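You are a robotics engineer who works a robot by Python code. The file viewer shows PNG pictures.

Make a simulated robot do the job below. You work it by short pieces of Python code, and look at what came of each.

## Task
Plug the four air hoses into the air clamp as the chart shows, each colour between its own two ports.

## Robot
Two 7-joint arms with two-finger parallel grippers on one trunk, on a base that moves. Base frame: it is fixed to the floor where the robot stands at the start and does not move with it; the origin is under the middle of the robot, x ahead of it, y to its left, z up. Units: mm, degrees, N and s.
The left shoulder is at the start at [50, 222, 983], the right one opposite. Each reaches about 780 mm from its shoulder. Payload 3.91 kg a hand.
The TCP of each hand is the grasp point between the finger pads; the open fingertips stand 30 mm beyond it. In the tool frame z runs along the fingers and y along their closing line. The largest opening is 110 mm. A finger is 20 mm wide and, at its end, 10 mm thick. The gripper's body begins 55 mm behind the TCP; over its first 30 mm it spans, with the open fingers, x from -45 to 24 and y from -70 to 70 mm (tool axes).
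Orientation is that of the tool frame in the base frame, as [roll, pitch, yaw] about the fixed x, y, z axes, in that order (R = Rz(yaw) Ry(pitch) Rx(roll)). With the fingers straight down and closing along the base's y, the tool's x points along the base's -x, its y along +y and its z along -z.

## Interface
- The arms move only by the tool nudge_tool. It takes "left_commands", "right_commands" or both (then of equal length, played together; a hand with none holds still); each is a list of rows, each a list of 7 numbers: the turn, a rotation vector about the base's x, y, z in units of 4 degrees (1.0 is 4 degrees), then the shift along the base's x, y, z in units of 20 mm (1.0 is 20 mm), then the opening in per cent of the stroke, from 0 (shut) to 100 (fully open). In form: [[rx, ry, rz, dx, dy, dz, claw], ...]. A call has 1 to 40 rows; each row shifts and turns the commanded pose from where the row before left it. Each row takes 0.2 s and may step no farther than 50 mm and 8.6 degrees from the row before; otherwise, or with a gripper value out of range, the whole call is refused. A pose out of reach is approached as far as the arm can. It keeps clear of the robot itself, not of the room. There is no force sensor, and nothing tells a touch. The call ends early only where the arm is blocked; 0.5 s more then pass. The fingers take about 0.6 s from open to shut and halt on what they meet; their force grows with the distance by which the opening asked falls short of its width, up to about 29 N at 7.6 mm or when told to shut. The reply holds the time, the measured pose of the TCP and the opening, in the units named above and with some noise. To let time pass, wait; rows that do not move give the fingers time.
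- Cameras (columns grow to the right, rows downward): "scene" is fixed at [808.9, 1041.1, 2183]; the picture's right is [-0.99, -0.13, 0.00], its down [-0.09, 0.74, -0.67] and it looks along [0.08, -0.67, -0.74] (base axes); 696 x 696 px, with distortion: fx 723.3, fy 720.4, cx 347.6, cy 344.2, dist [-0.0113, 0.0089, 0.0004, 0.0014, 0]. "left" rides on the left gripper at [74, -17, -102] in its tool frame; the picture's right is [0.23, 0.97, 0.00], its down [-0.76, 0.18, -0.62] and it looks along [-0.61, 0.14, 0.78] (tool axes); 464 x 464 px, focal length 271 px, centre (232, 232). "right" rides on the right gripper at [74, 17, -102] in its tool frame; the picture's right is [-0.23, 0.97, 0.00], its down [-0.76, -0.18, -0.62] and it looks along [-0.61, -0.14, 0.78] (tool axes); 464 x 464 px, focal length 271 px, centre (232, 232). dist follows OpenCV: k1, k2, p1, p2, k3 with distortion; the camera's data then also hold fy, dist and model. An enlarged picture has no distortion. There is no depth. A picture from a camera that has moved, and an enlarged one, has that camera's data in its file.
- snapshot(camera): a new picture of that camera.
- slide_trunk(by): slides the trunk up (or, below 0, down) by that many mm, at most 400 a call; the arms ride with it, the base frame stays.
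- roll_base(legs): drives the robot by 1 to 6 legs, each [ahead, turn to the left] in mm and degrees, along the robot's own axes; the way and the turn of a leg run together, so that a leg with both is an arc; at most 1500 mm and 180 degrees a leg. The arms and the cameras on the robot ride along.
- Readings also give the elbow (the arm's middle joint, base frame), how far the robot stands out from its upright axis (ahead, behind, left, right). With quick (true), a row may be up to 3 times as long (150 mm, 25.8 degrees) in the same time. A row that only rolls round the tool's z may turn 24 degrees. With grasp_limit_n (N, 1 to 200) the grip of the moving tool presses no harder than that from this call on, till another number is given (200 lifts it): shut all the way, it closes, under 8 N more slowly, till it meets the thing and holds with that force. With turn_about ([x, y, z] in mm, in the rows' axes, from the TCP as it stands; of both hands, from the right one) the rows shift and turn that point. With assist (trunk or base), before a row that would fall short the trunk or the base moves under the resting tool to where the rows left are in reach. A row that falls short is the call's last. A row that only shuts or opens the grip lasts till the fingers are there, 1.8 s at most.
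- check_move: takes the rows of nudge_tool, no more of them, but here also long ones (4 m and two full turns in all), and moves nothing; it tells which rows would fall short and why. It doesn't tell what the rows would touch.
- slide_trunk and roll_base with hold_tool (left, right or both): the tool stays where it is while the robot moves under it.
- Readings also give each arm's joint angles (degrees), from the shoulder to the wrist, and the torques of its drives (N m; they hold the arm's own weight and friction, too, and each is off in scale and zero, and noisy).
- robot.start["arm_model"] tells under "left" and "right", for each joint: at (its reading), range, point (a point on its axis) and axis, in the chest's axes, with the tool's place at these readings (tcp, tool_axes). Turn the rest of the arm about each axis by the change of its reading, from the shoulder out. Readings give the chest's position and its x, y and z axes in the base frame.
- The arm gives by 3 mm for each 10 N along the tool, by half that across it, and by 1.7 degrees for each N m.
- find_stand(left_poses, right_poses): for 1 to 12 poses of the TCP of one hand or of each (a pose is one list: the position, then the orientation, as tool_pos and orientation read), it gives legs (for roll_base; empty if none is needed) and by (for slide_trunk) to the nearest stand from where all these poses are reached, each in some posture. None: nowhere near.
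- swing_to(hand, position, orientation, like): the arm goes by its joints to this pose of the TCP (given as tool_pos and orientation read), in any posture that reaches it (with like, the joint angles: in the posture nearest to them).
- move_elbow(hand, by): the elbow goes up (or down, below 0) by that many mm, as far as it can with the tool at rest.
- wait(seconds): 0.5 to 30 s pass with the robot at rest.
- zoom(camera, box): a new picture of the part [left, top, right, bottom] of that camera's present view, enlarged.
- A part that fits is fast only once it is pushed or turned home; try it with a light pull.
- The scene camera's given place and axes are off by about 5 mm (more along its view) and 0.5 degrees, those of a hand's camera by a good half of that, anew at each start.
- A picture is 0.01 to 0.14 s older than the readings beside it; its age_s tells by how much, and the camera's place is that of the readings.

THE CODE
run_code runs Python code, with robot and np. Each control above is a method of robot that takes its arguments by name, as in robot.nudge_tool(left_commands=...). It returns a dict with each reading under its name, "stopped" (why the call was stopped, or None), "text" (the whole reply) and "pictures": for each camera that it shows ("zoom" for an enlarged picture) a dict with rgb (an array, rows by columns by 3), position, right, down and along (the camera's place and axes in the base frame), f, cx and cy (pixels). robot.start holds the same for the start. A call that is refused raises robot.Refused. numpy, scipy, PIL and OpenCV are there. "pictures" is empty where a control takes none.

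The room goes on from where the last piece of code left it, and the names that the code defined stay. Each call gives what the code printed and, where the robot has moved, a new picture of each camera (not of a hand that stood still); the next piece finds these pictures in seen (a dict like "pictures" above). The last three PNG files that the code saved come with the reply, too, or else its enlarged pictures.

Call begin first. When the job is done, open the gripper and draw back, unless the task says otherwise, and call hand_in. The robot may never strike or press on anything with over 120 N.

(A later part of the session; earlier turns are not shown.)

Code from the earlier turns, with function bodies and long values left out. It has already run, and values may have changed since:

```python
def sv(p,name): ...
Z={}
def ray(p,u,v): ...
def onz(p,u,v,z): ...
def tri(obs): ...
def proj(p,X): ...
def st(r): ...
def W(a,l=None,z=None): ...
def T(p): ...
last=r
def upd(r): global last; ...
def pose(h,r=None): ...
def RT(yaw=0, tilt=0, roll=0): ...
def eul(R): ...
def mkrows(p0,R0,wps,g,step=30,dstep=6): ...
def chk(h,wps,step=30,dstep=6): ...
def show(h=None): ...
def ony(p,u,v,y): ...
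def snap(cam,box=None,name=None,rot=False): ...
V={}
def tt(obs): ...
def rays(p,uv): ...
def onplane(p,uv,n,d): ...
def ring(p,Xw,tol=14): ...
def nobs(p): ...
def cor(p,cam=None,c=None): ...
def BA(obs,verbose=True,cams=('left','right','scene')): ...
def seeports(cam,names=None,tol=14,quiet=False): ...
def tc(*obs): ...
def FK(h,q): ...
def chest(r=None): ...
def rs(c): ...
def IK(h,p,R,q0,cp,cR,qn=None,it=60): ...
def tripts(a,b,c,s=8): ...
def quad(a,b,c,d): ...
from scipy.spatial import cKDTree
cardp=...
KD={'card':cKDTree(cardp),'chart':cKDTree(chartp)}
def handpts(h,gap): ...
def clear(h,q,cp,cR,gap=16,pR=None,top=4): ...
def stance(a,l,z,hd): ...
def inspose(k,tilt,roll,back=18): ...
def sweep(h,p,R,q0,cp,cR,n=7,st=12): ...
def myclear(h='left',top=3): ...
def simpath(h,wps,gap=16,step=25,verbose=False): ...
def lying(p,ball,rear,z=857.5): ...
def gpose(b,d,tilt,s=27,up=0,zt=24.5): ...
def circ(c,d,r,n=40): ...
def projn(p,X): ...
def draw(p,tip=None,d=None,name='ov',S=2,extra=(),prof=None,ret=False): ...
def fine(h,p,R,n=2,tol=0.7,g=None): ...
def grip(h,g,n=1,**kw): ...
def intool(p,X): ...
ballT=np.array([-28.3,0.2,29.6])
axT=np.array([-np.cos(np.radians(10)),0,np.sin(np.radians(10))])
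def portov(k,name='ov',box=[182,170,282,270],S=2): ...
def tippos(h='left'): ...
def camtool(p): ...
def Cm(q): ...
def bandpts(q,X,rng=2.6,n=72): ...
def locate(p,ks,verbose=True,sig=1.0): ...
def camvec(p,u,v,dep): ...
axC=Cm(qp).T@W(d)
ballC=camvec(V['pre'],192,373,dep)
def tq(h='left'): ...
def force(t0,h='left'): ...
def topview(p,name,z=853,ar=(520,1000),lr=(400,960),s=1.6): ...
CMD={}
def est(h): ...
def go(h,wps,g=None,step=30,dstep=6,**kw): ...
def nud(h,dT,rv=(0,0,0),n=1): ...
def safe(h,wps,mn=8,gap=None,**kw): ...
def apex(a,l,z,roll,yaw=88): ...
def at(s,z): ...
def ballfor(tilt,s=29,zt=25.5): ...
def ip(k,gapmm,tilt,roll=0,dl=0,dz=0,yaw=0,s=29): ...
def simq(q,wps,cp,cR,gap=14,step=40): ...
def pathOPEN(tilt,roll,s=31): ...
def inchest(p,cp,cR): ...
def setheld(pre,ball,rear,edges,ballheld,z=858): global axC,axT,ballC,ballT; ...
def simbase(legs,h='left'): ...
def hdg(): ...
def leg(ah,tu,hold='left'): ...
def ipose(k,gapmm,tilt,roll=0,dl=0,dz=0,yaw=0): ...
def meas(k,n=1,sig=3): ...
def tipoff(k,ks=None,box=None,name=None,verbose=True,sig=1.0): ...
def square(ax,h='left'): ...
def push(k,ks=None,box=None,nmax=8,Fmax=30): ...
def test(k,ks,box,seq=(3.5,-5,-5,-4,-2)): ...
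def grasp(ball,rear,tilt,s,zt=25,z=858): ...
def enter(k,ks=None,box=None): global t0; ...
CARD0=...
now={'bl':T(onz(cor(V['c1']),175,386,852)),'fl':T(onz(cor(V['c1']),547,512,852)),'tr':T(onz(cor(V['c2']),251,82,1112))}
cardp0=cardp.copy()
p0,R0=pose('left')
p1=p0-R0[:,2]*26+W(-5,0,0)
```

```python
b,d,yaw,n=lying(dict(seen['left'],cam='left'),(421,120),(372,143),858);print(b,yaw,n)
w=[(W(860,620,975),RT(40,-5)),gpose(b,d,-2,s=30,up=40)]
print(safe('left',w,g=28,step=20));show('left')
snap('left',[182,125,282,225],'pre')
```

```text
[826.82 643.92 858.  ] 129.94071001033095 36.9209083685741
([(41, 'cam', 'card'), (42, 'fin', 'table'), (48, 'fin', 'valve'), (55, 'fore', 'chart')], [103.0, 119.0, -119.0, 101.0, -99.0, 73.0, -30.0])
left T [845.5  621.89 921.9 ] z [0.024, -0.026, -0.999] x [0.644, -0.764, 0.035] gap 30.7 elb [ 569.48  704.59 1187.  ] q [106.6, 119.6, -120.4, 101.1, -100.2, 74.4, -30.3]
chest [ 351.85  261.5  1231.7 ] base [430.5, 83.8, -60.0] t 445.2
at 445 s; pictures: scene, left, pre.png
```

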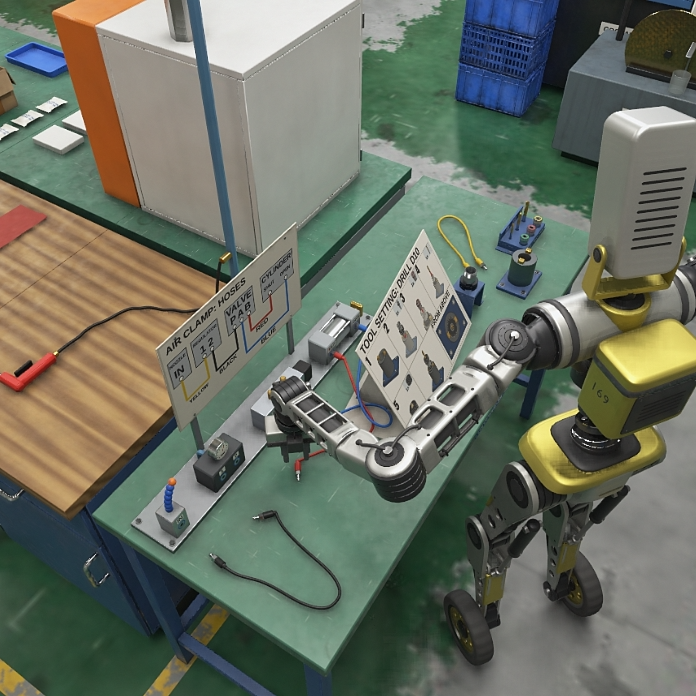

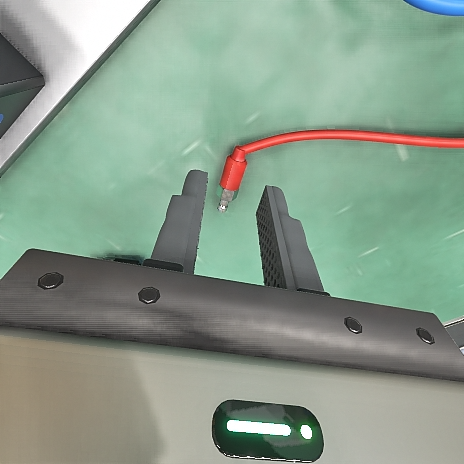

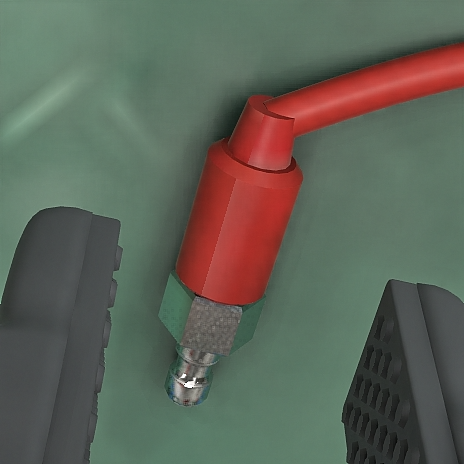

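```python
grasp((188,385),(257,155),-2,28.5,zt=25.5)
```

```text
[825.98 645.88 858.  ] 128.1387578622158 39.16696133454037
([(13, 'fin', 'table'), (51, 'body', 'reg'), (63, 'body', 'gauge'), (67, 'cam', 'knobs')], [107.0, 118.0, -126.0, 99.0, -101.0, 69.0, -32.0])
left T [843.31 623.74 882.9 ] z [0.021, -0.026, -0.999] x [0.621, -0.783, 0.033] gap 30.7 elb [ 580.94  703.2  1181.1 ] q [108.3, 117.7, -129.2, 97.5, -100.9, 67.0, -32.3]
chest [ 351.85  261.5  1231.7 ] base [430.5, 83.8, -60.0] t 448.0
12.6
at 449 s; pictures: scene, left, pre.png, held0.png
```

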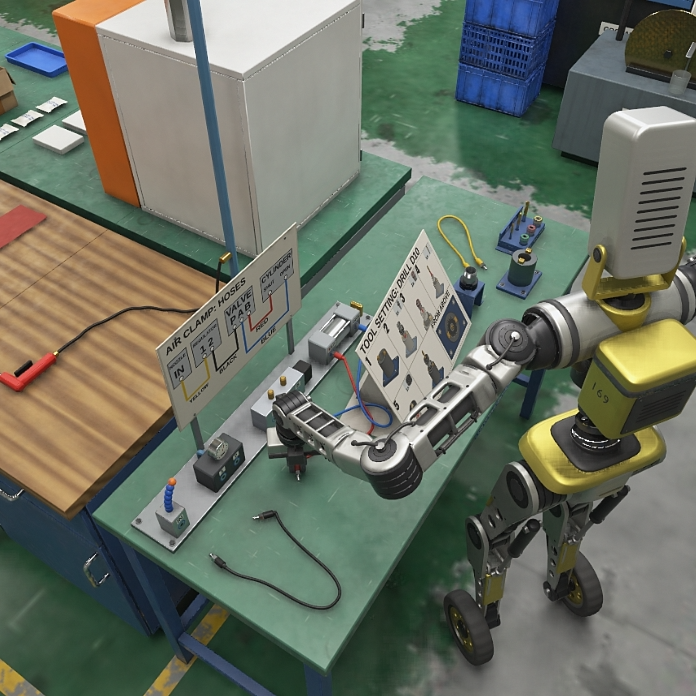

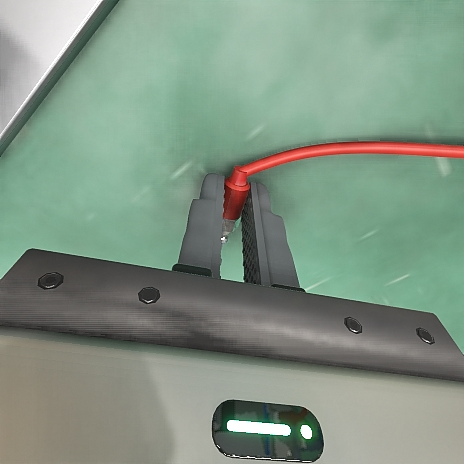

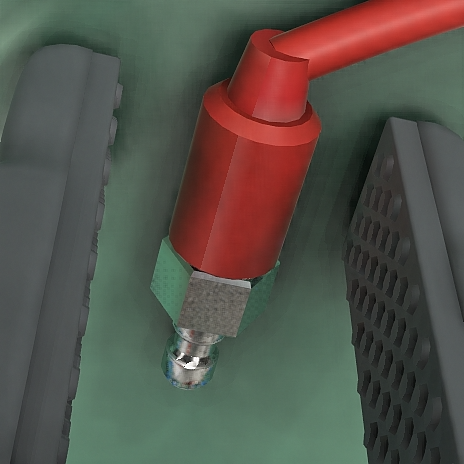

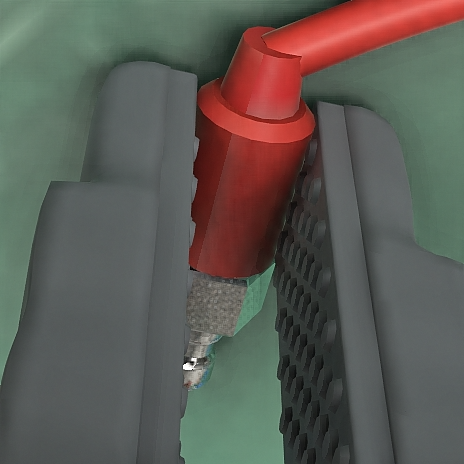

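```python
setheld('pre',(189,365),(265,104),[(187,170),(304,195)],(186,365))
p0,R0=est('left')
tl=np.degrees(np.arctan2(axT[2],-axT[0]));print(tl)
print(safe('left',[(p0+W(0,0,40),R0),(W(875,600,940),RT(60,tl)),ipose('P',10,tl,-5,dz=26)],step=12,dstep=5));show('left')
snap('left',[182,160,282,260],'held1')
```

```text
dia 14.258320478475937 len 39.0368518077076 dep 166.58954852997275 ballT [-28.74   0.3   23.96] axT [-1.    0.   -0.03]
-1.9
([(23, 'fin', 'table'), (32, 'fin', 'valve'), (44, 'fin', 'knobs'), (56, 'body', 'knobs')], [107.0, 103.0, -121.0, 92.0, -89.0, 75.0, -156.0])
left T [905.33 562.18 943.4 ] z [-0.037, -0.084, -0.996] x [-0.999, 0.002, 0.037] gap 12.6 elb [ 650.16  682.07 1207.3 ] q [103.9, 102.8, -118.3, 92.2, -88.3, 75.2, -155.8]
chest [ 352.38  259.65 1227.6 ] base [430.5, 83.8, -60.0] t 456.2
at 456 s; pictures: scene, left, held1.png
```

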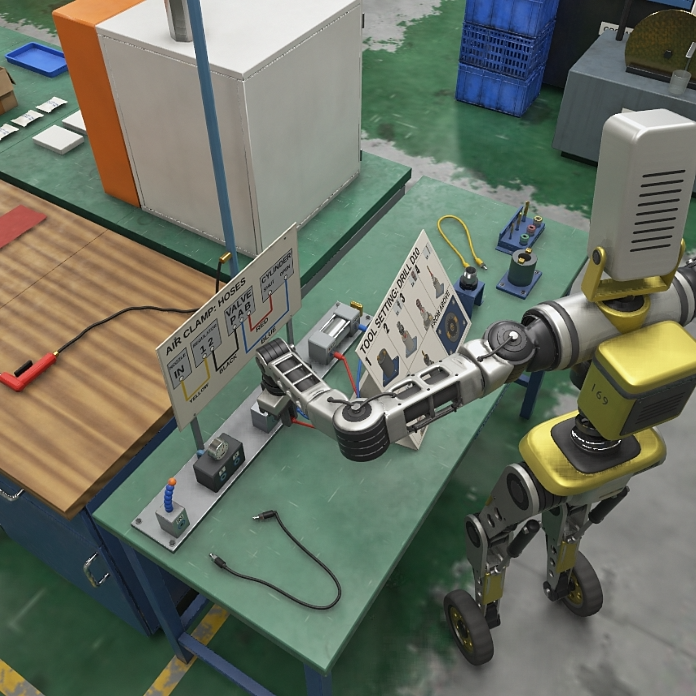

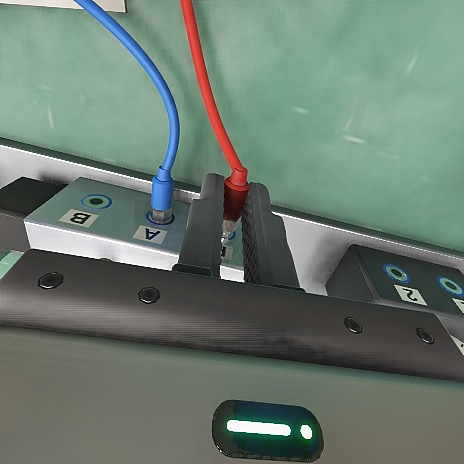

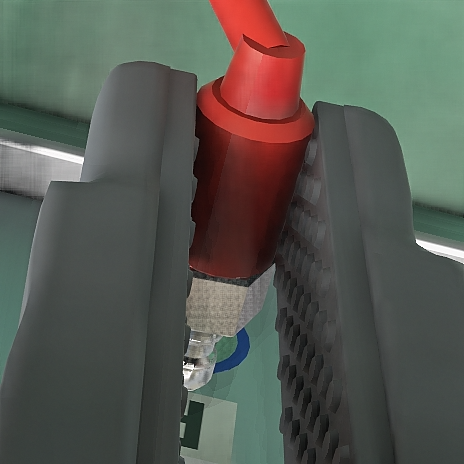

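```python
tl=-1
print(safe('left',[ipose('B',7,tl,-5,dz=26,dl=5),ipose('B',5,tl,-5,dl=-4)],step=10,dstep=3));show('left');print(myclear())
enter('B')
```

```text
([(25, 'fin', 'valve'), (30, 'body', 'knobs'), (31, 'cam', 'card'), (36, 'fin', 'table')], [101.0, 91.0, -124.0, 97.0, -88.0, 65.0, -140.0])
left T [908.55 470.34 918.6 ] z [-0.012, -0.087, -0.996] x [-1.0, 0.0, 0.012] gap 12.6 elb [ 699.63  652.4  1217.7 ] q [98.0, 91.1, -120.9, 97.7, -88.7, 64.5, -139.8]
chest [ 352.38  259.65 1227.6 ] base [430.5, 83.8, -60.0] t 459.6
[(26, 'fin', 'valve'), (31, 'body', 'knobs'), (37, 'fin', 'table')]
loc [-0.03 -0.12  0.02] {'B': 25} rms 0.034
tip-port [-5.02 -2.55  0.32] axis [1.   0.01 0.02]
loc [-0.07  0.9   0.15] {'B': 21} rms 0.023
tip-port [-1.77  0.1  -1.05] axis [ 1.   -0.01 -0.  ]
loc [0.67 0.75 0.62] {'B': 20} rms 0.016
tip-port [-1.76 -0.52  1.82] axis [ 1. -0. -0.]
not centred
at 462 s; pictures: scene, left, ov0.png
```

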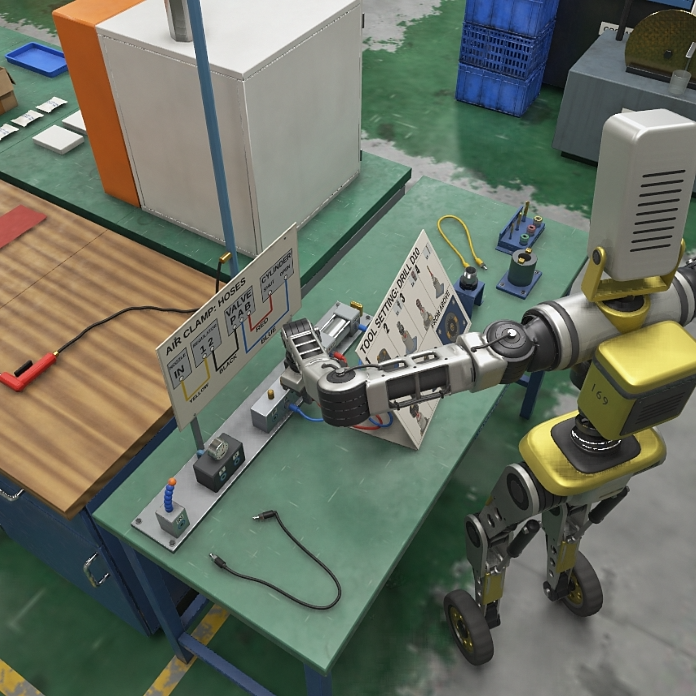

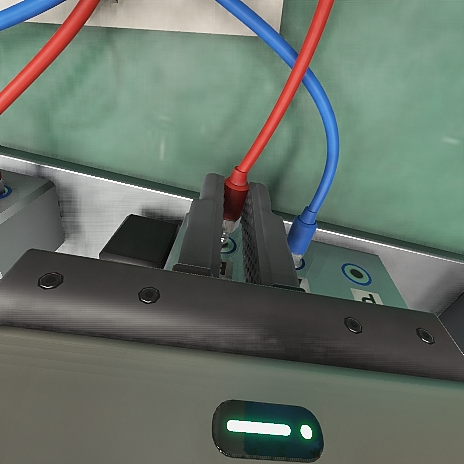

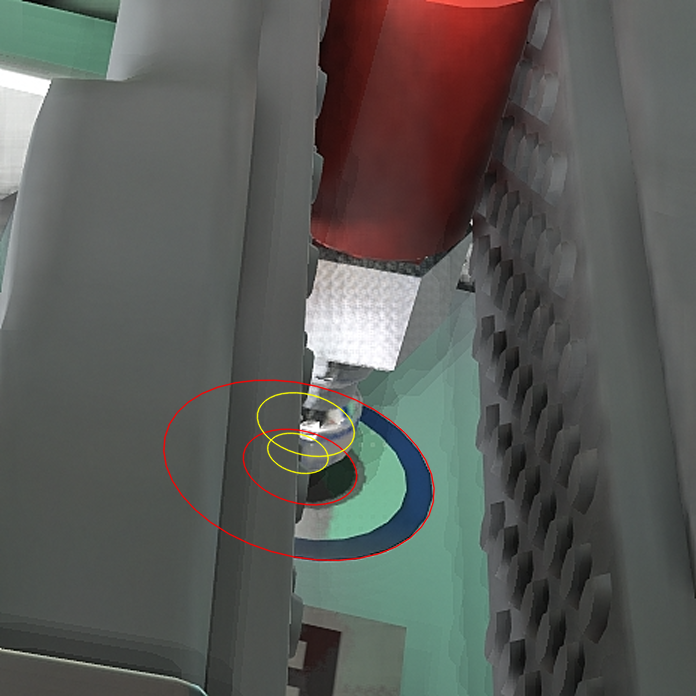

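```python
enter('B',['B','P'],[205,165,385,345])
```

```text
loc [ 2.43  1.27 -0.77] {'B': 18, 'P': 72} rms 0.087
tip-port [-0.    0.01  0.43] axis [ 1. -0. -0.]
loc [1.6  0.3  0.35] {'B': 21, 'P': 72} rms 0.081
tip-port [-3.06 -0.61 -0.57] axis [ 1.   -0.01 -0.  ]
loc [ 0.52 -0.26 -0.31] {'B': 19, 'P': 72} rms 0.077
tip-port [-1.18  0.48  0.38] axis [ 1.   -0.01 -0.  ]
loc [ 1.34  1.16 -1.31] {'B': 19, 'P': 72} rms 0.098
tip-port [ 2.25  0.26 -0.19] axis [ 1. -0. -0.]
F [ 0.23  0.21 -0.25]
loc [ 0.86  1.4  -0.83] {'B': 18, 'P': 72} rms 0.087
tip-port [4.09 0.43 0.2 ] axis [ 1.   -0.01  0.  ]
F [ 1.2   0.34 -1.75]
at 466 s; pictures: scene, left, ov0.png, ov1.png, ov2.png
```

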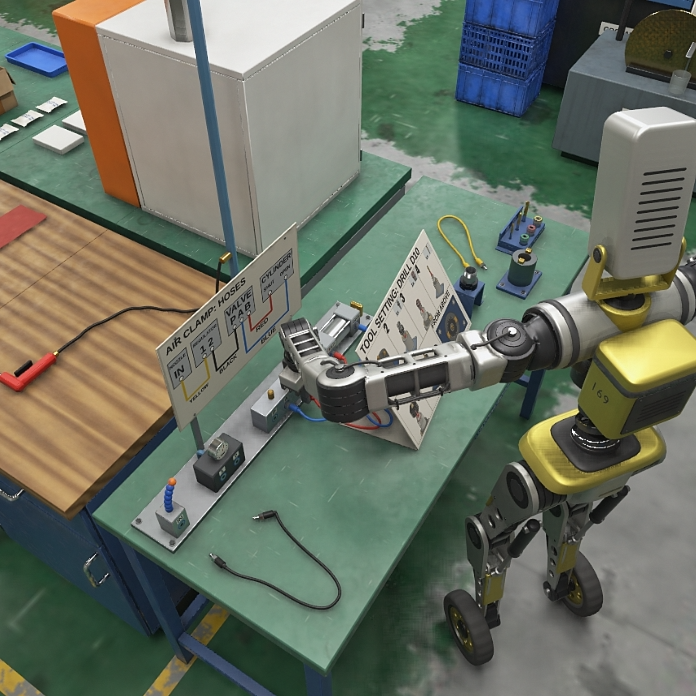

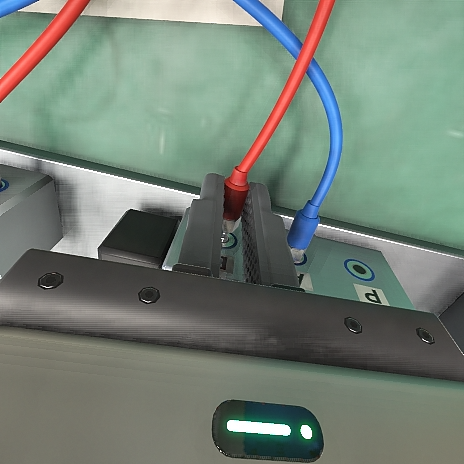

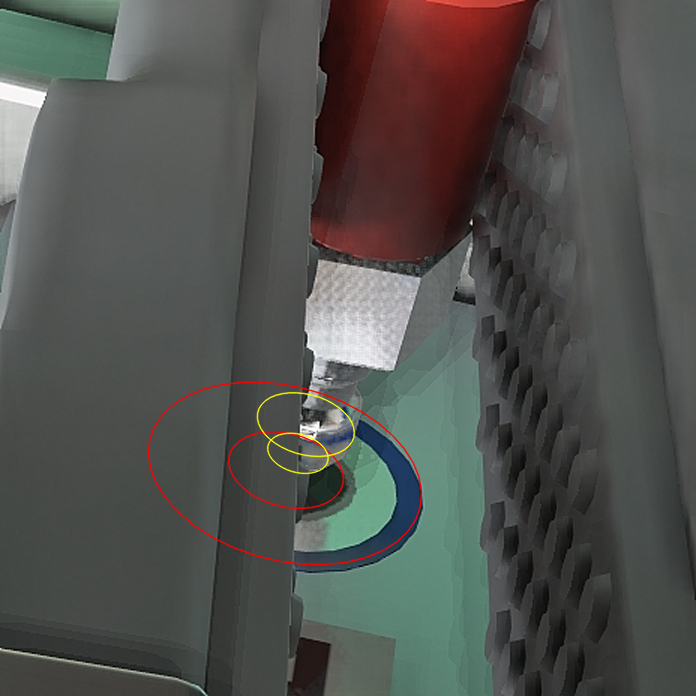

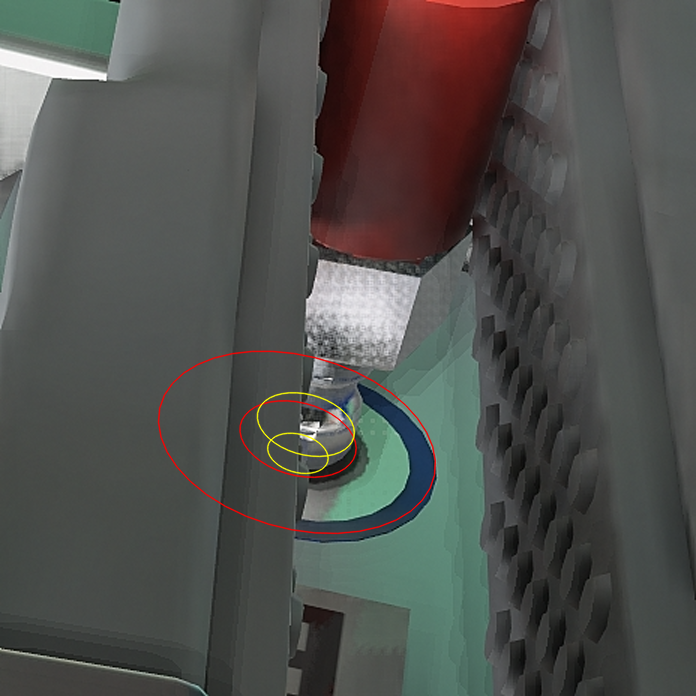

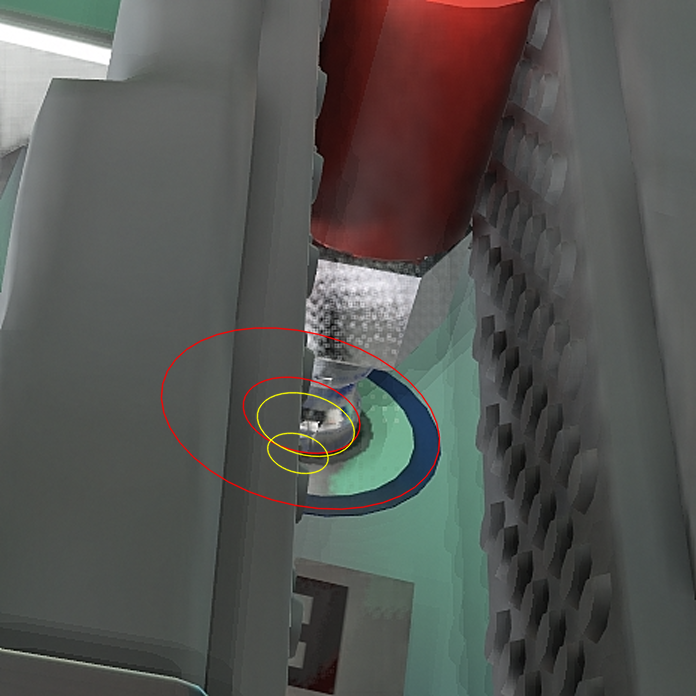

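```python
e,F=push('B',['B','P'],[205,165,385,345])
if e[0]>12: test('B',['B','P'],[205,165,385,345],seq=(2,-5,-5,-4,-2,-2))
```

```text
3.5 [5.64 0.48 0.17] F [ 4.59  0.72 -0.46]
7.0 [8.24 0.43 0.28] F [7.75 1.33 0.82]
10.5 [9.02 0.36 0.22] F [12.88  1.81  1.06]
14.0 [10.05  0.5   0.05] F [16.97  2.16  2.56]
17.5 [10.79  0.39  0.  ] F [22.8   3.    4.43]
21.0 [14.6   0.58 -0.8 ] F [21.46  3.63  5.53]
2 [15.2   1.06 -1.72] F [24.06  3.6   5.22]
-5 [15.05  0.63 -0.99] F [14.98  2.72  3.  ]
-5 [15.18  0.79 -0.96] F [4.85 1.63 1.14]
-4 [15.05  0.74 -0.79] F [-1.97  1.07  2.57]
-2 [14.87  0.59 -0.73] F [-6.74 -0.02  2.38]
-2 [14.68  0.52 -0.44] F [-11.36  -1.57   1.59]
relaxed [0.23 1.   3.28]
at 479 s; pictures: scene, left, ov.png, pulled.png
```

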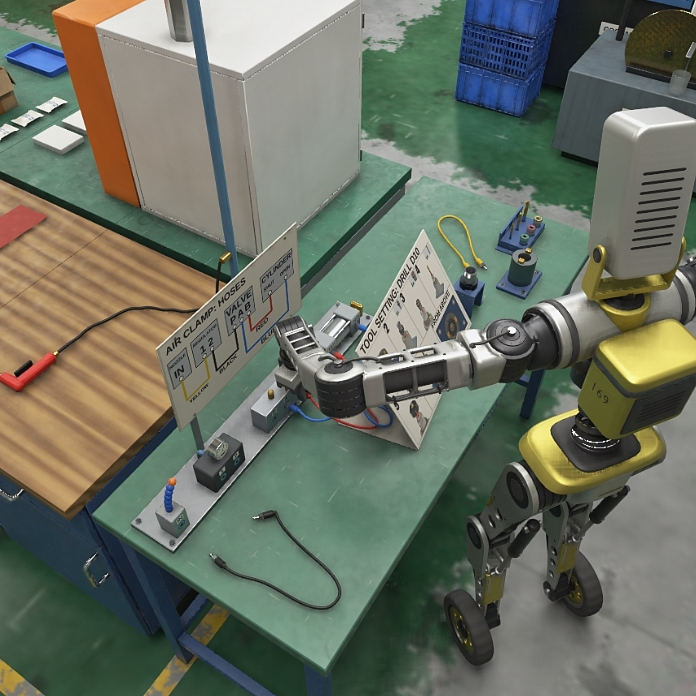

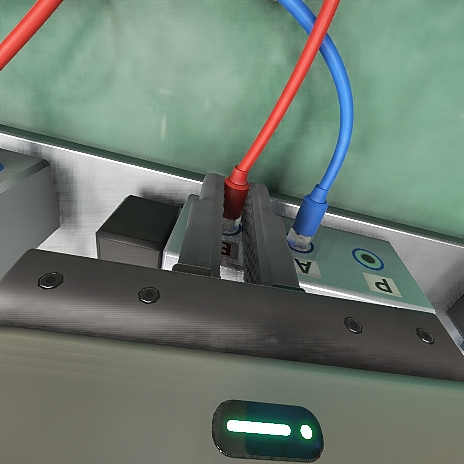

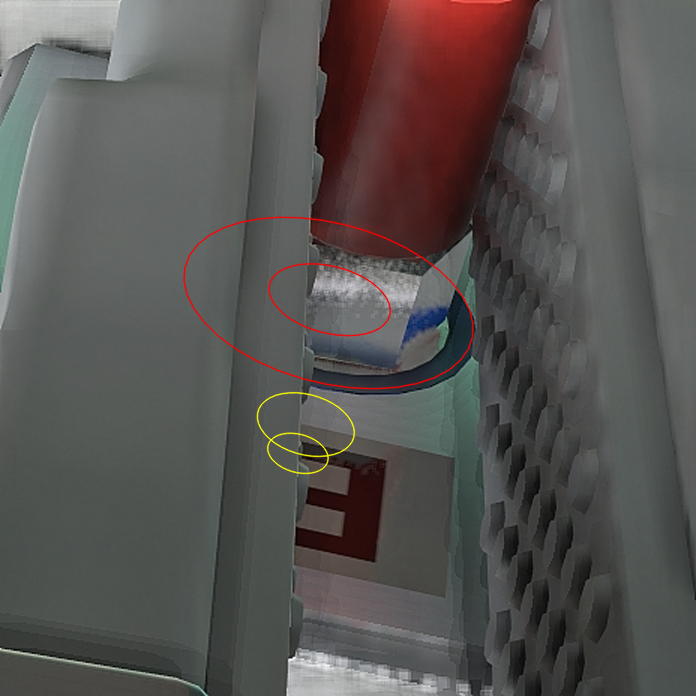

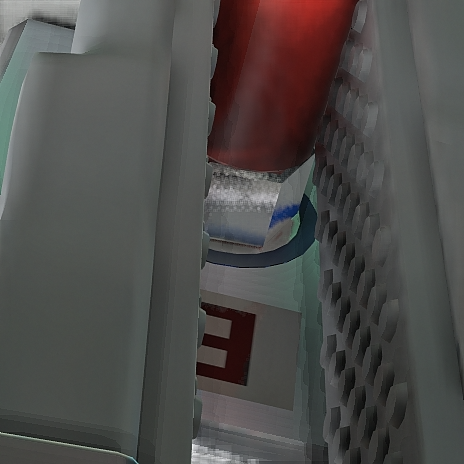

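```python
grip('left',22);CMD.clear();p0,R0=pose('left')
p1=p0-R0[:,2]*30+W(-5,0,0)
print(safe('left',[(p1,R0)],mn=2,step=6))
print(safe('left',[(W(900,580,975),RT(5,0,0)),(W(800,620,1080),RT(10,10)),(W(720,560,1240),RT(0,30))],mn=5,step=20));show('left')
snap('scene',[250,290,450,490],'c1')
```

```text
([(11, 'fin', 'valve'), (23, 'fin', 'knobs'), (41, 'body', 'knobs'), (43, 'cam', 'card')], [99.0, 90.0, -117.0, 94.0, -86.0, 71.0, -143.0])
([(16, 'fin', 'valve'), (30, 'fin', 'knobs'), (38, 'cam', 'card'), (61, 'fore', 'chart')], [107.0, 131.0, -44.0, 138.0, -73.0, 115.0, -141.0])
left T [ 720.88  558.81 1240.8 ] z [0.498, 0.002, -0.867] x [-0.867, 0.003, -0.498] gap 24.7 elb [ 481.14  708.52 1204.5 ] q [102.9, 135.2, -43.7, 137.9, -72.5, 109.5, -142.7]
chest [ 351.35  261.16 1234.6 ] base [430.5, 83.8, -60.0] t 487.4
at 487 s; pictures: scene, left, c1.png
```

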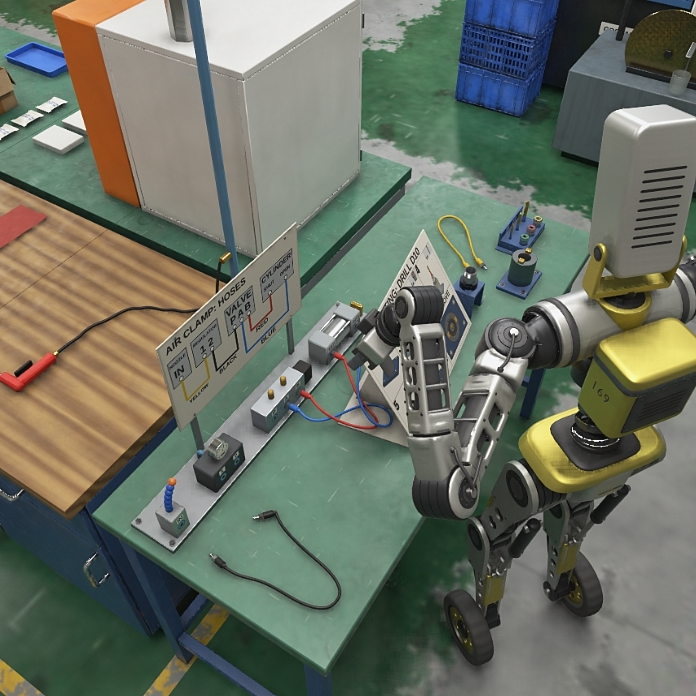

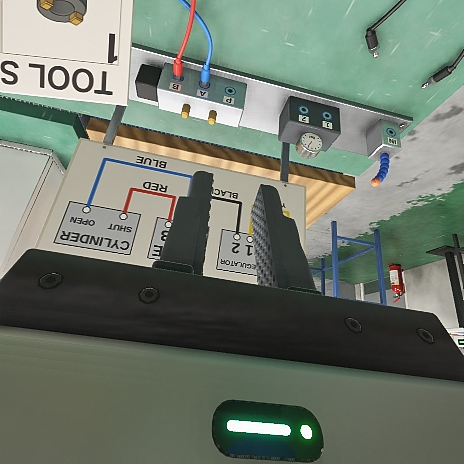

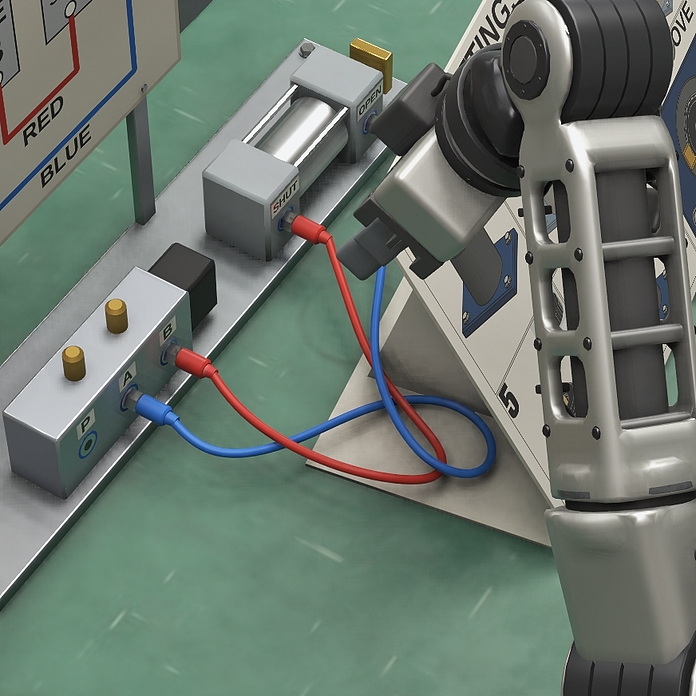

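```python
def C_(): return T(last['chest position'])
def drive_to(a,l,hd,a_mid=255):
    # back away, run along the bench, come in again
    c=C_();h=np.radians(hdg());leg(-(c[0]-a_mid)/np.cos(h),0,None)
    run=(a-a_mid)/np.cos(np.radians(hd));l_mid=l-run*np.sin(np.radians(hd))
    leg(0,-90-hdg(),None);leg(C_()[1]-l_mid,0,None);leg(0,hd-hdg(),None)
    leg((a-C_()[0])/np.cos(np.radians(hdg())),0,None)
drive_to(335,560,-22)
show()
```

```text
(-118, 0) chest [ 255.  328. 1234.] hd -34.7 tool [ 624.  629. 1240.] elb [ 383.  775. 1207.] [103.0, 135.0, -44.0, 138.0, -72.0, 110.0, -143.0]
(0, -55) chest [ 255.  327. 1235.] hd -87.8 tool [ 717.  210. 1240.] elb [ 692.  494. 1204.] [103.0, 135.0, -44.0, 138.0, -72.0, 110.0, -143.0]
(-265, 0) chest [ 247.  591. 1235.] hd -88.3 tool [ 708.  475. 1240.] elb [ 683.  757. 1201.] [103.0, 135.0, -44.0, 138.0, -72.0, 109.0, -143.0]
(0, 66) chest [ 247.  588. 1234.] hd -20.2 tool [ 528.  973. 1241.] elb [ 257. 1055. 1203.] [103.0, 135.0, -44.0, 138.0, -72.0, 109.0, -143.0]
(94, 0) chest [ 334.  557. 1234.] hd -20.2 tool [ 616.  942. 1241.] elb [ 347. 1023. 1204.] [103.0, 135.0, -44.0, 138.0, -73.0, 109.0, -143.0]
left T [ 615.75  942.09 1241.1 ] z [0.485, 0.127, -0.865] x [-0.838, -0.217, -0.502] gap 24.7 elb [ 347.12 1023.38 1204.5 ] q [102.9, 135.3, -43.8, 137.9, -72.6, 109.4, -142.9]
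right T [ 423.55  146.31 1351.2 ] z [-0.004, 0.006, -1.0] x [-0.872, 0.489, 0.007] gap 110.1 elb [ 169.66  129.98 1408.2 ] q [24.2, 126.5, 16.6, 107.5, -39.7, 114.5, -144.5]
chest [ 333.99  557.48 1234.3 ] base [537.7, 362.9, -45.2] t 498.5
at 499 s; pictures: scene, right, left
```

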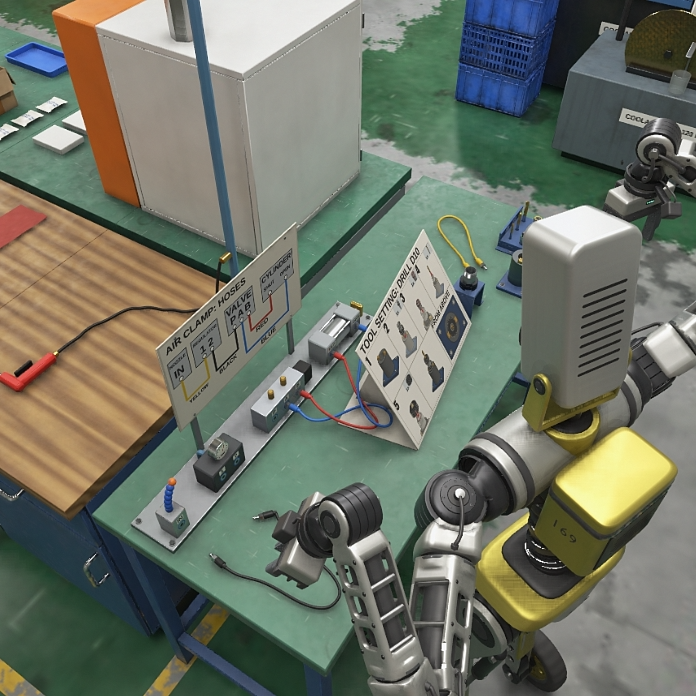

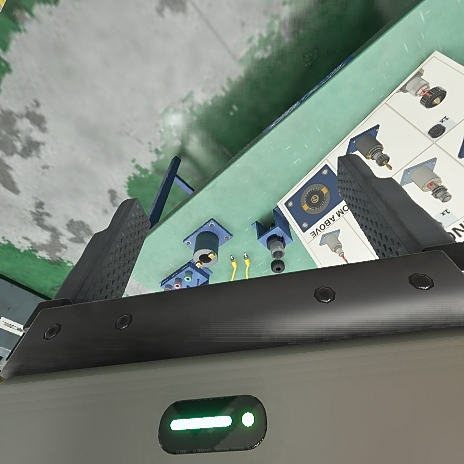

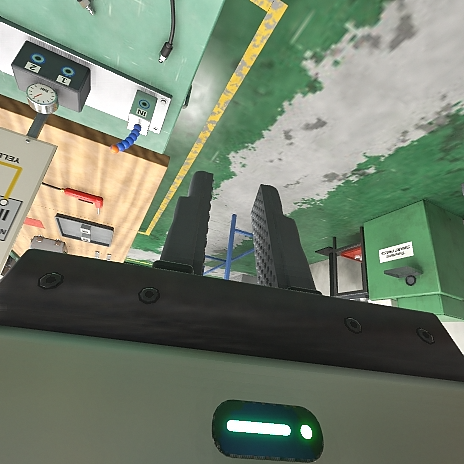

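```python
print(safe('left',[(W(780,800,1100),RT(10,20)),(W(820,720,1000),RT(10,12))],step=25));show('left')
for k in ('1','2','P'): print(k,meas(k))
b=np.array([848,768,858.]);d=np.array([np.cos(np.radians(55)),np.sin(np.radians(55)),0])
print(safe('left',[gpose(b,d,12,s=29,up=40)],g=28,step=20));show('left')
snap('left',[182,125,282,225],'pre')
```

```text
([(115, 'fin', 'gauge'), (116, 'fin', 'reg'), (119, 'fin', 'table'), (138, 'body', 'gauge')], [72.0, 72.0, -79.0, 120.0, -110.0, 85.0, -101.0])
left T [821.21 718.92 997.9 ] z [0.199, 0.038, -0.979] x [-0.964, -0.173, -0.203] gap 24.7 elb [ 652.2   969.68 1193.9 ] q [67.4, 71.2, -74.4, 119.3, -110.6, 86.0, -101.8]
chest [ 334.65  557.24 1234.  ] base [537.9, 362.7, -45.2] t 502.9
loc [-0.4   0.76 -2.18] {'1': 43} rms 0.024
1 [945.9  741.54 895.18]
loc [-0.96  0.67 -1.64] {'2': 46} rms 0.026
2 [946.76 696.63 894.64]
loc [-1.11  0.2  -1.21] {'P': 72} rms 0.025
P [947.61 562.1  894.21]
([(40, 'fin', 'table'), (68, 'body', 'gauge'), (79, 'body', 'reg'), (90, 'fin', 'reg')], [59.0, 65.0, -77.0, 110.0, -118.0, 86.0, -58.0])
left T [824.88 733.54 920.6 ] z [0.119, 0.175, -0.977] x [-0.563, -0.799, -0.211] gap 30.7 elb [ 668.1   947.42 1161.3 ] q [58.2, 64.5, -76.4, 109.5, -118.2, 86.4, -58.8]
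chest [ 334.65  557.24 1234.  ] base [537.9, 362.7, -45.2] t 505.4
at 505 s; pictures: scene, left, pre.png
```

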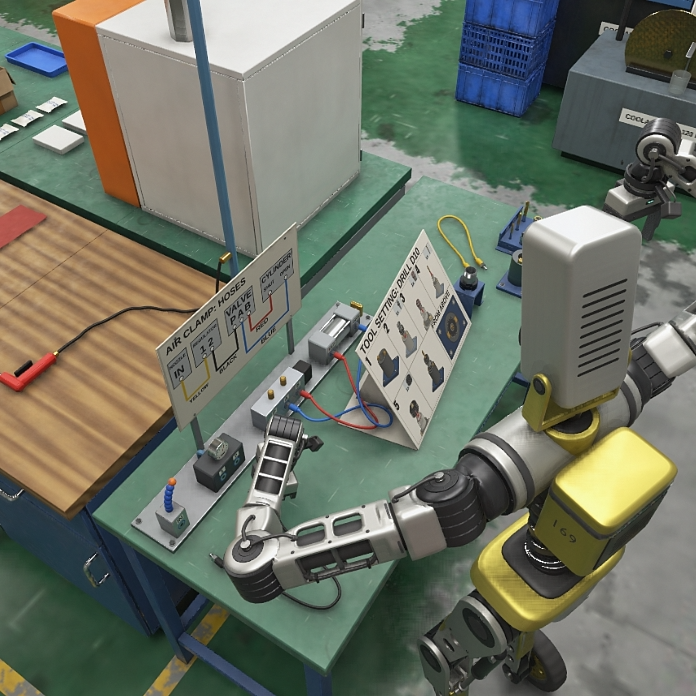

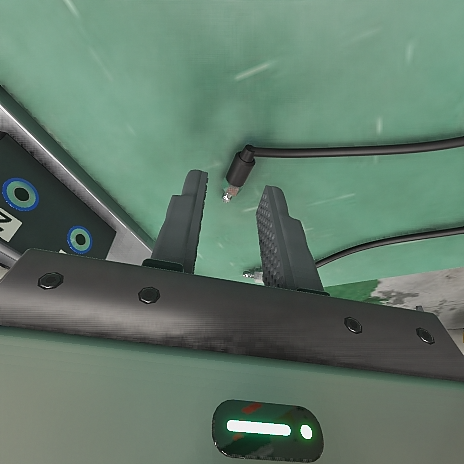

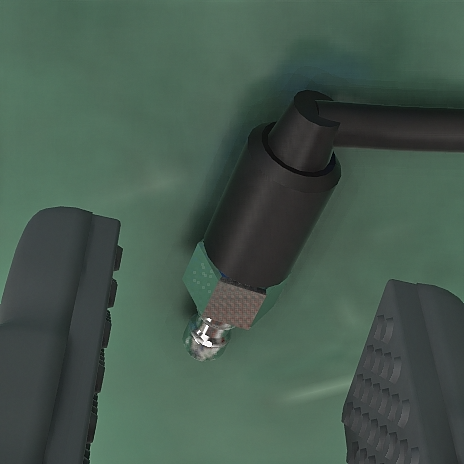

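```python
grasp((205,339),(299,150),12,28.5,zt=25)
```

```text
[847.73 767.62 858.  ] 47.4649919283878 38.440450868163474
([(11, 'fin', 'table'), (68, 'body', 'reg'), (69, 'body', 'gauge'), (88, 'fin', 'reg')], [55.0, 66.0, -79.0, 109.0, -121.0, 80.0, -66.0])
left T [825.46 743.18 881.9 ] z [0.137, 0.151, -0.979] x [-0.658, -0.725, -0.204] gap 30.7 elb [ 660.96  954.46 1150.4 ] q [54.3, 65.2, -78.9, 107.2, -122.2, 78.6, -65.8]
chest [ 333.05  557.6  1233.  ] base [537.9, 362.7, -45.2] t 508.0
12.6
at 509 s; pictures: scene, left, pre.png, held0.png
```

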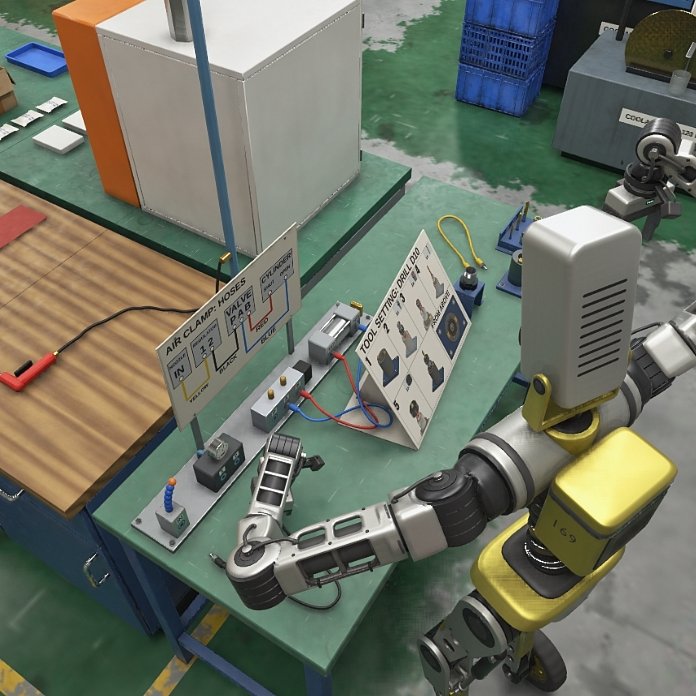

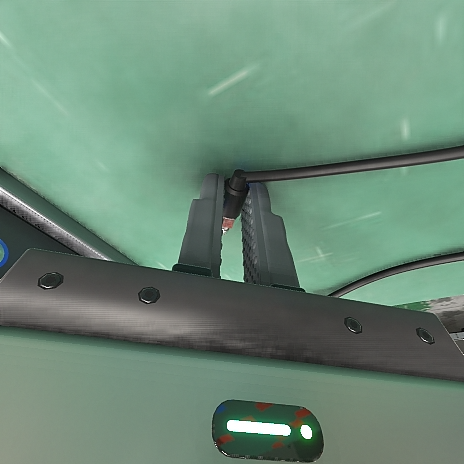

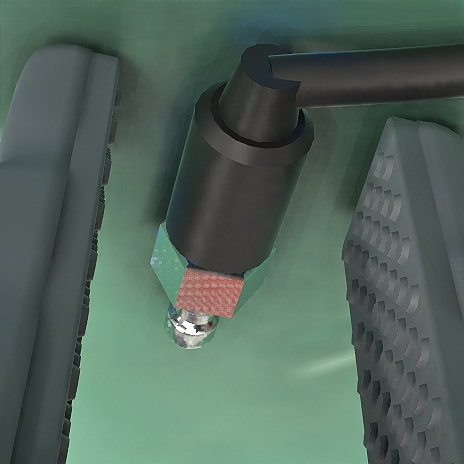

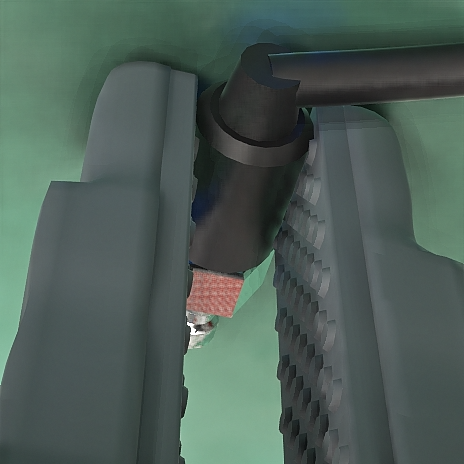

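```python
from scipy.optimize import brentq
def setheld(pre,ball,rear,edges,ballheld,z=858,Ln=40.7):
    global ballC,axC,ballT,axT
    q=cor(V[pre])
    def ends(ph): return onz(q,*ball,z-9*np.sin(ph)),onz(q,*rear,z+32*np.sin(ph))
    f=lambda ph:np.linalg.norm(np.subtract(*ends(ph)))-Ln
    phs=np.radians(np.arange(-15,15,.1));v=np.array([f(p) for p in phs]);print('len(ph)',[(int(a),round(f(np.radians(a))+Ln,1)) for a in (-8,-4,0,4,8)])
    ph=phs[np.argmin(v**2+(np.degrees(phs)*0.08)**2)]
    B,Rr=ends(ph)
    (u1,v1),(u2,v2)=edges;o1,d1=ray(q,u1,v1);o2,d2=ray(q,u2,v2);M=onz(q,(u1+u2)/2,(v1+v2)/2,z+22*np.sin(ph))
    dia=np.linalg.norm(M-o1)*np.arccos(d1@d2);dep=(B-q['position'])@q['along']
    ballC=camvec(V[pre],*ballheld,dep);p0,R0=V[pre]['tool']
    a=R0.T@(B-Rr);a[1]=0;axT=a/np.linalg.norm(a);axC=Cm(q).T@R0@axT
    ballT=R0.T@(q['position']+Cm(q)@ballC-p0)
    tl=np.degrees(np.arctan2(axT[2],-axT[0]))
    print('pitch',np.degrees(ph),'dia',dia,'dep',dep,'ballT',ballT,'tilt',tl);return tl
tl=setheld('pre',(191,325),(258,112),[(180,170),(296,197)],(190,325))
```

```text
len(ph) [(-8, np.float64(33.9)), (-4, np.float64(36.1)), (0, np.float64(38.6)), (4, np.float64(41.3)), (8, np.float64(44.2))]
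pitch 3.0999999999999375 dia 14.03469529649361 dep 171.50587690895145 ballT [-27.79  -0.09  30.71] tilt 14.924355655759742
at 509 s; pictures: none, as the robot has not moved
```

```python
p0,R0=est('left')
print(safe('left',[(p0+W(0,-3,40),R0),(W(870,660,935),RT(20,tl)),ipose('P',12,tl,-8,dz=8,dl=30)],step=12,dstep=4));show('left')
print(safe('left',[ipose('P',5,tl,-8,dl=-4)],step=8,dstep=3));print(myclear())
enter('P')
```

```text
([(21, 'fin', 'table'), (32, 'fin', 'valve'), (56, 'body', 'gauge'), (57, 'fin', 'knobs')], [64.0, 47.0, -78.0, 94.0, -119.0, 71.0, -111.0])
left T [897.44 595.91 922.3 ] z [0.261, -0.135, -0.956] x [-0.965, -0.034, -0.259] gap 12.6 elb [ 716.26  873.   1145.2 ] q [65.0, 47.4, -79.6, 93.6, -118.4, 69.8, -110.5]
chest [ 334.23  558.15 1232.9 ] base [537.9, 362.7, -45.2] t 513.8
([(25, 'fin', 'valve'), (32, 'fin', 'table'), (46, 'fin', 'knobs'), (51, 'body', 'knobs')], [66.0, 41.0, -80.0, 88.0, -119.0, 70.0, -109.0])
[(25, 'fin', 'valve'), (31, 'fin', 'table'), (46, 'fin', 'knobs')]
loc [ 1.   -0.62  1.13] {'P': 34} rms 0.025
tip-port [-3.51 -3.26 -0.38] axis [ 1. -0. -0.]
loc [0.98 0.06 1.17] {'P': 26} rms 0.024
tip-port [-4.38  0.09  1.27] axis [ 1.  0. -0.]
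loc [0.27 1.42 0.47] {'P': 25} rms 0.027
tip-port [-0.66 -0.22  0.2 ] axis [ 1. -0. -0.]
loc [ 0.17 -0.11  0.09] {'P': 25} rms 0.026
tip-port [2.09 0.06 0.82] axis [ 1. -0.  0.]
F [ 2.42  0.19 -2.08]
loc [0.17 1.21 0.32] {'P': 24} rms 0.026
tip-port [3.8  0.11 0.41] axis [ 1. -0. -0.]
F [ 5.18 -0.27 -3.44]
at 520 s; pictures: scene, left, ov0.png, ov1.png, ov2.png
```

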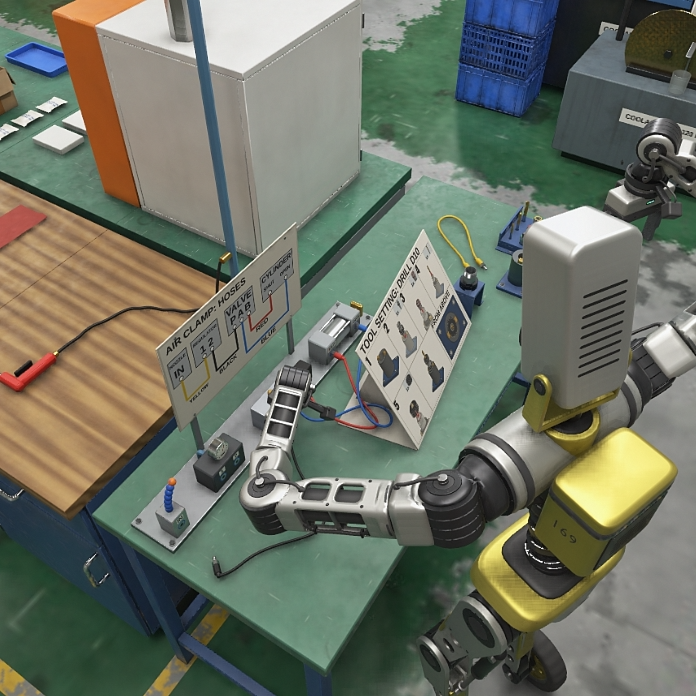

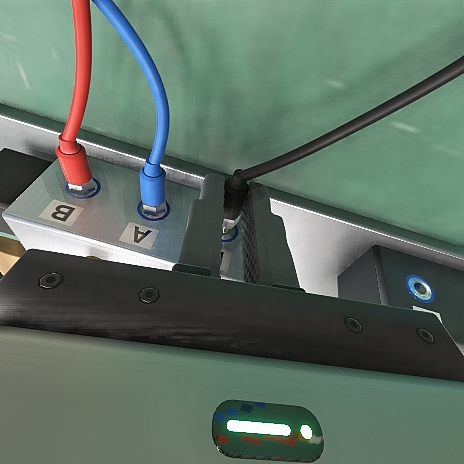

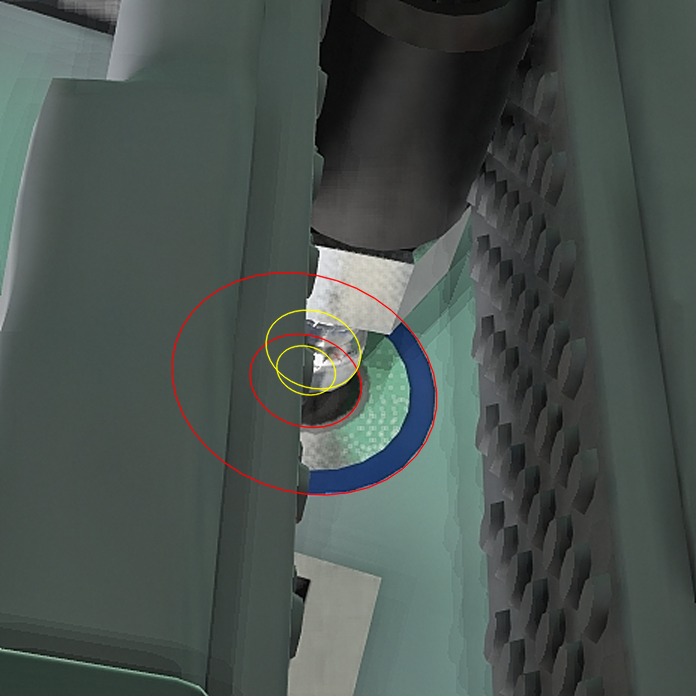

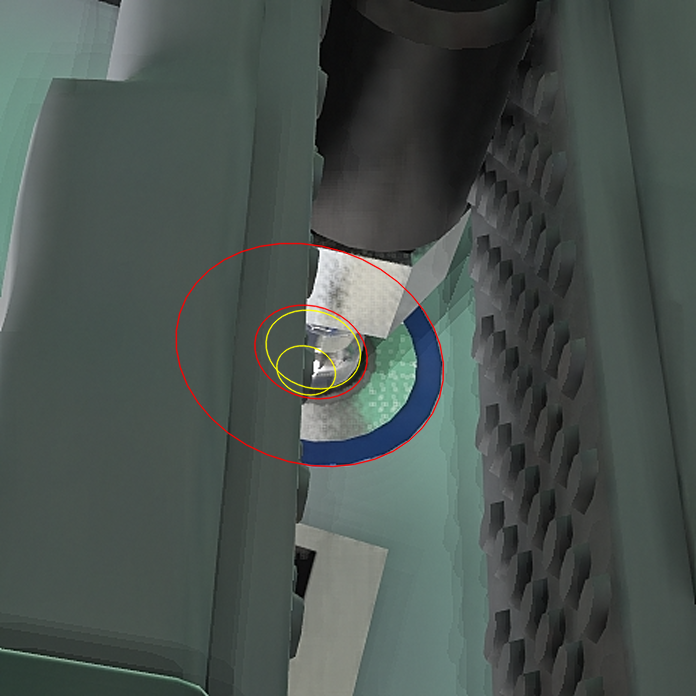

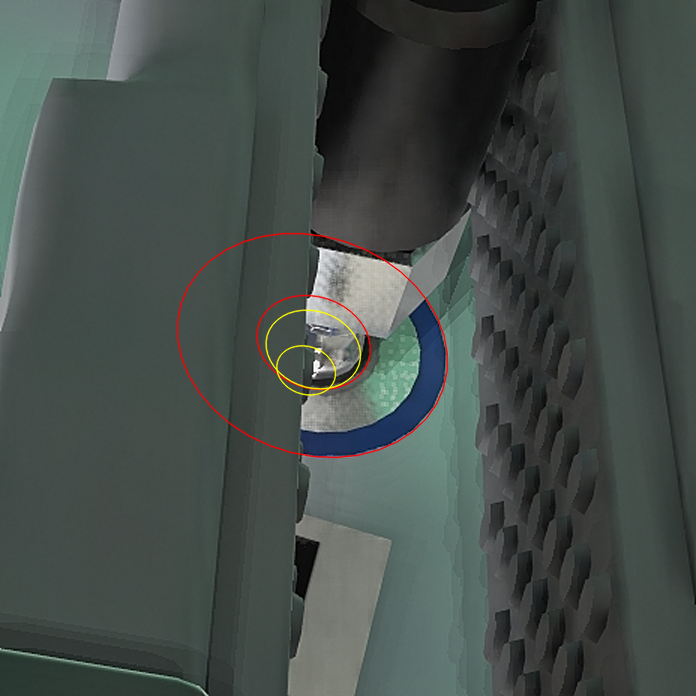

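```python
nud('left',[0,0,1.0])
e,F=push('P')
if e[0]>12: test('P',['P'],None,seq=(2,-5,-5,-4,-2,-2))
```

```text
3.5 [6.2 0.1 0.7] F [ 5.26  0.2  -1.63]
7.0 [7.85 0.14 0.36] F [10.79 -0.49 -1.17]
10.5 [8.56 0.11 0.75] F [16.62 -0.5  -1.8 ]
14.0 [12.62  0.15  0.85] F [15.68 -0.28 -1.14]
2 [12.66  0.15  0.82] F [17.   -0.64 -0.79]
-5 [12.56  0.16  0.9 ] F [ 8.15 -0.28 -0.77]
-5 [12.72  0.2   0.85] F [-1.79  1.06 -2.99]
-4 [11.95  0.16  1.4 ] F [-9.39  2.07 -1.45]
relaxed [-2.81 -0.48 -1.46]
at 530 s; pictures: scene, left, ov.png, pulled.png
```

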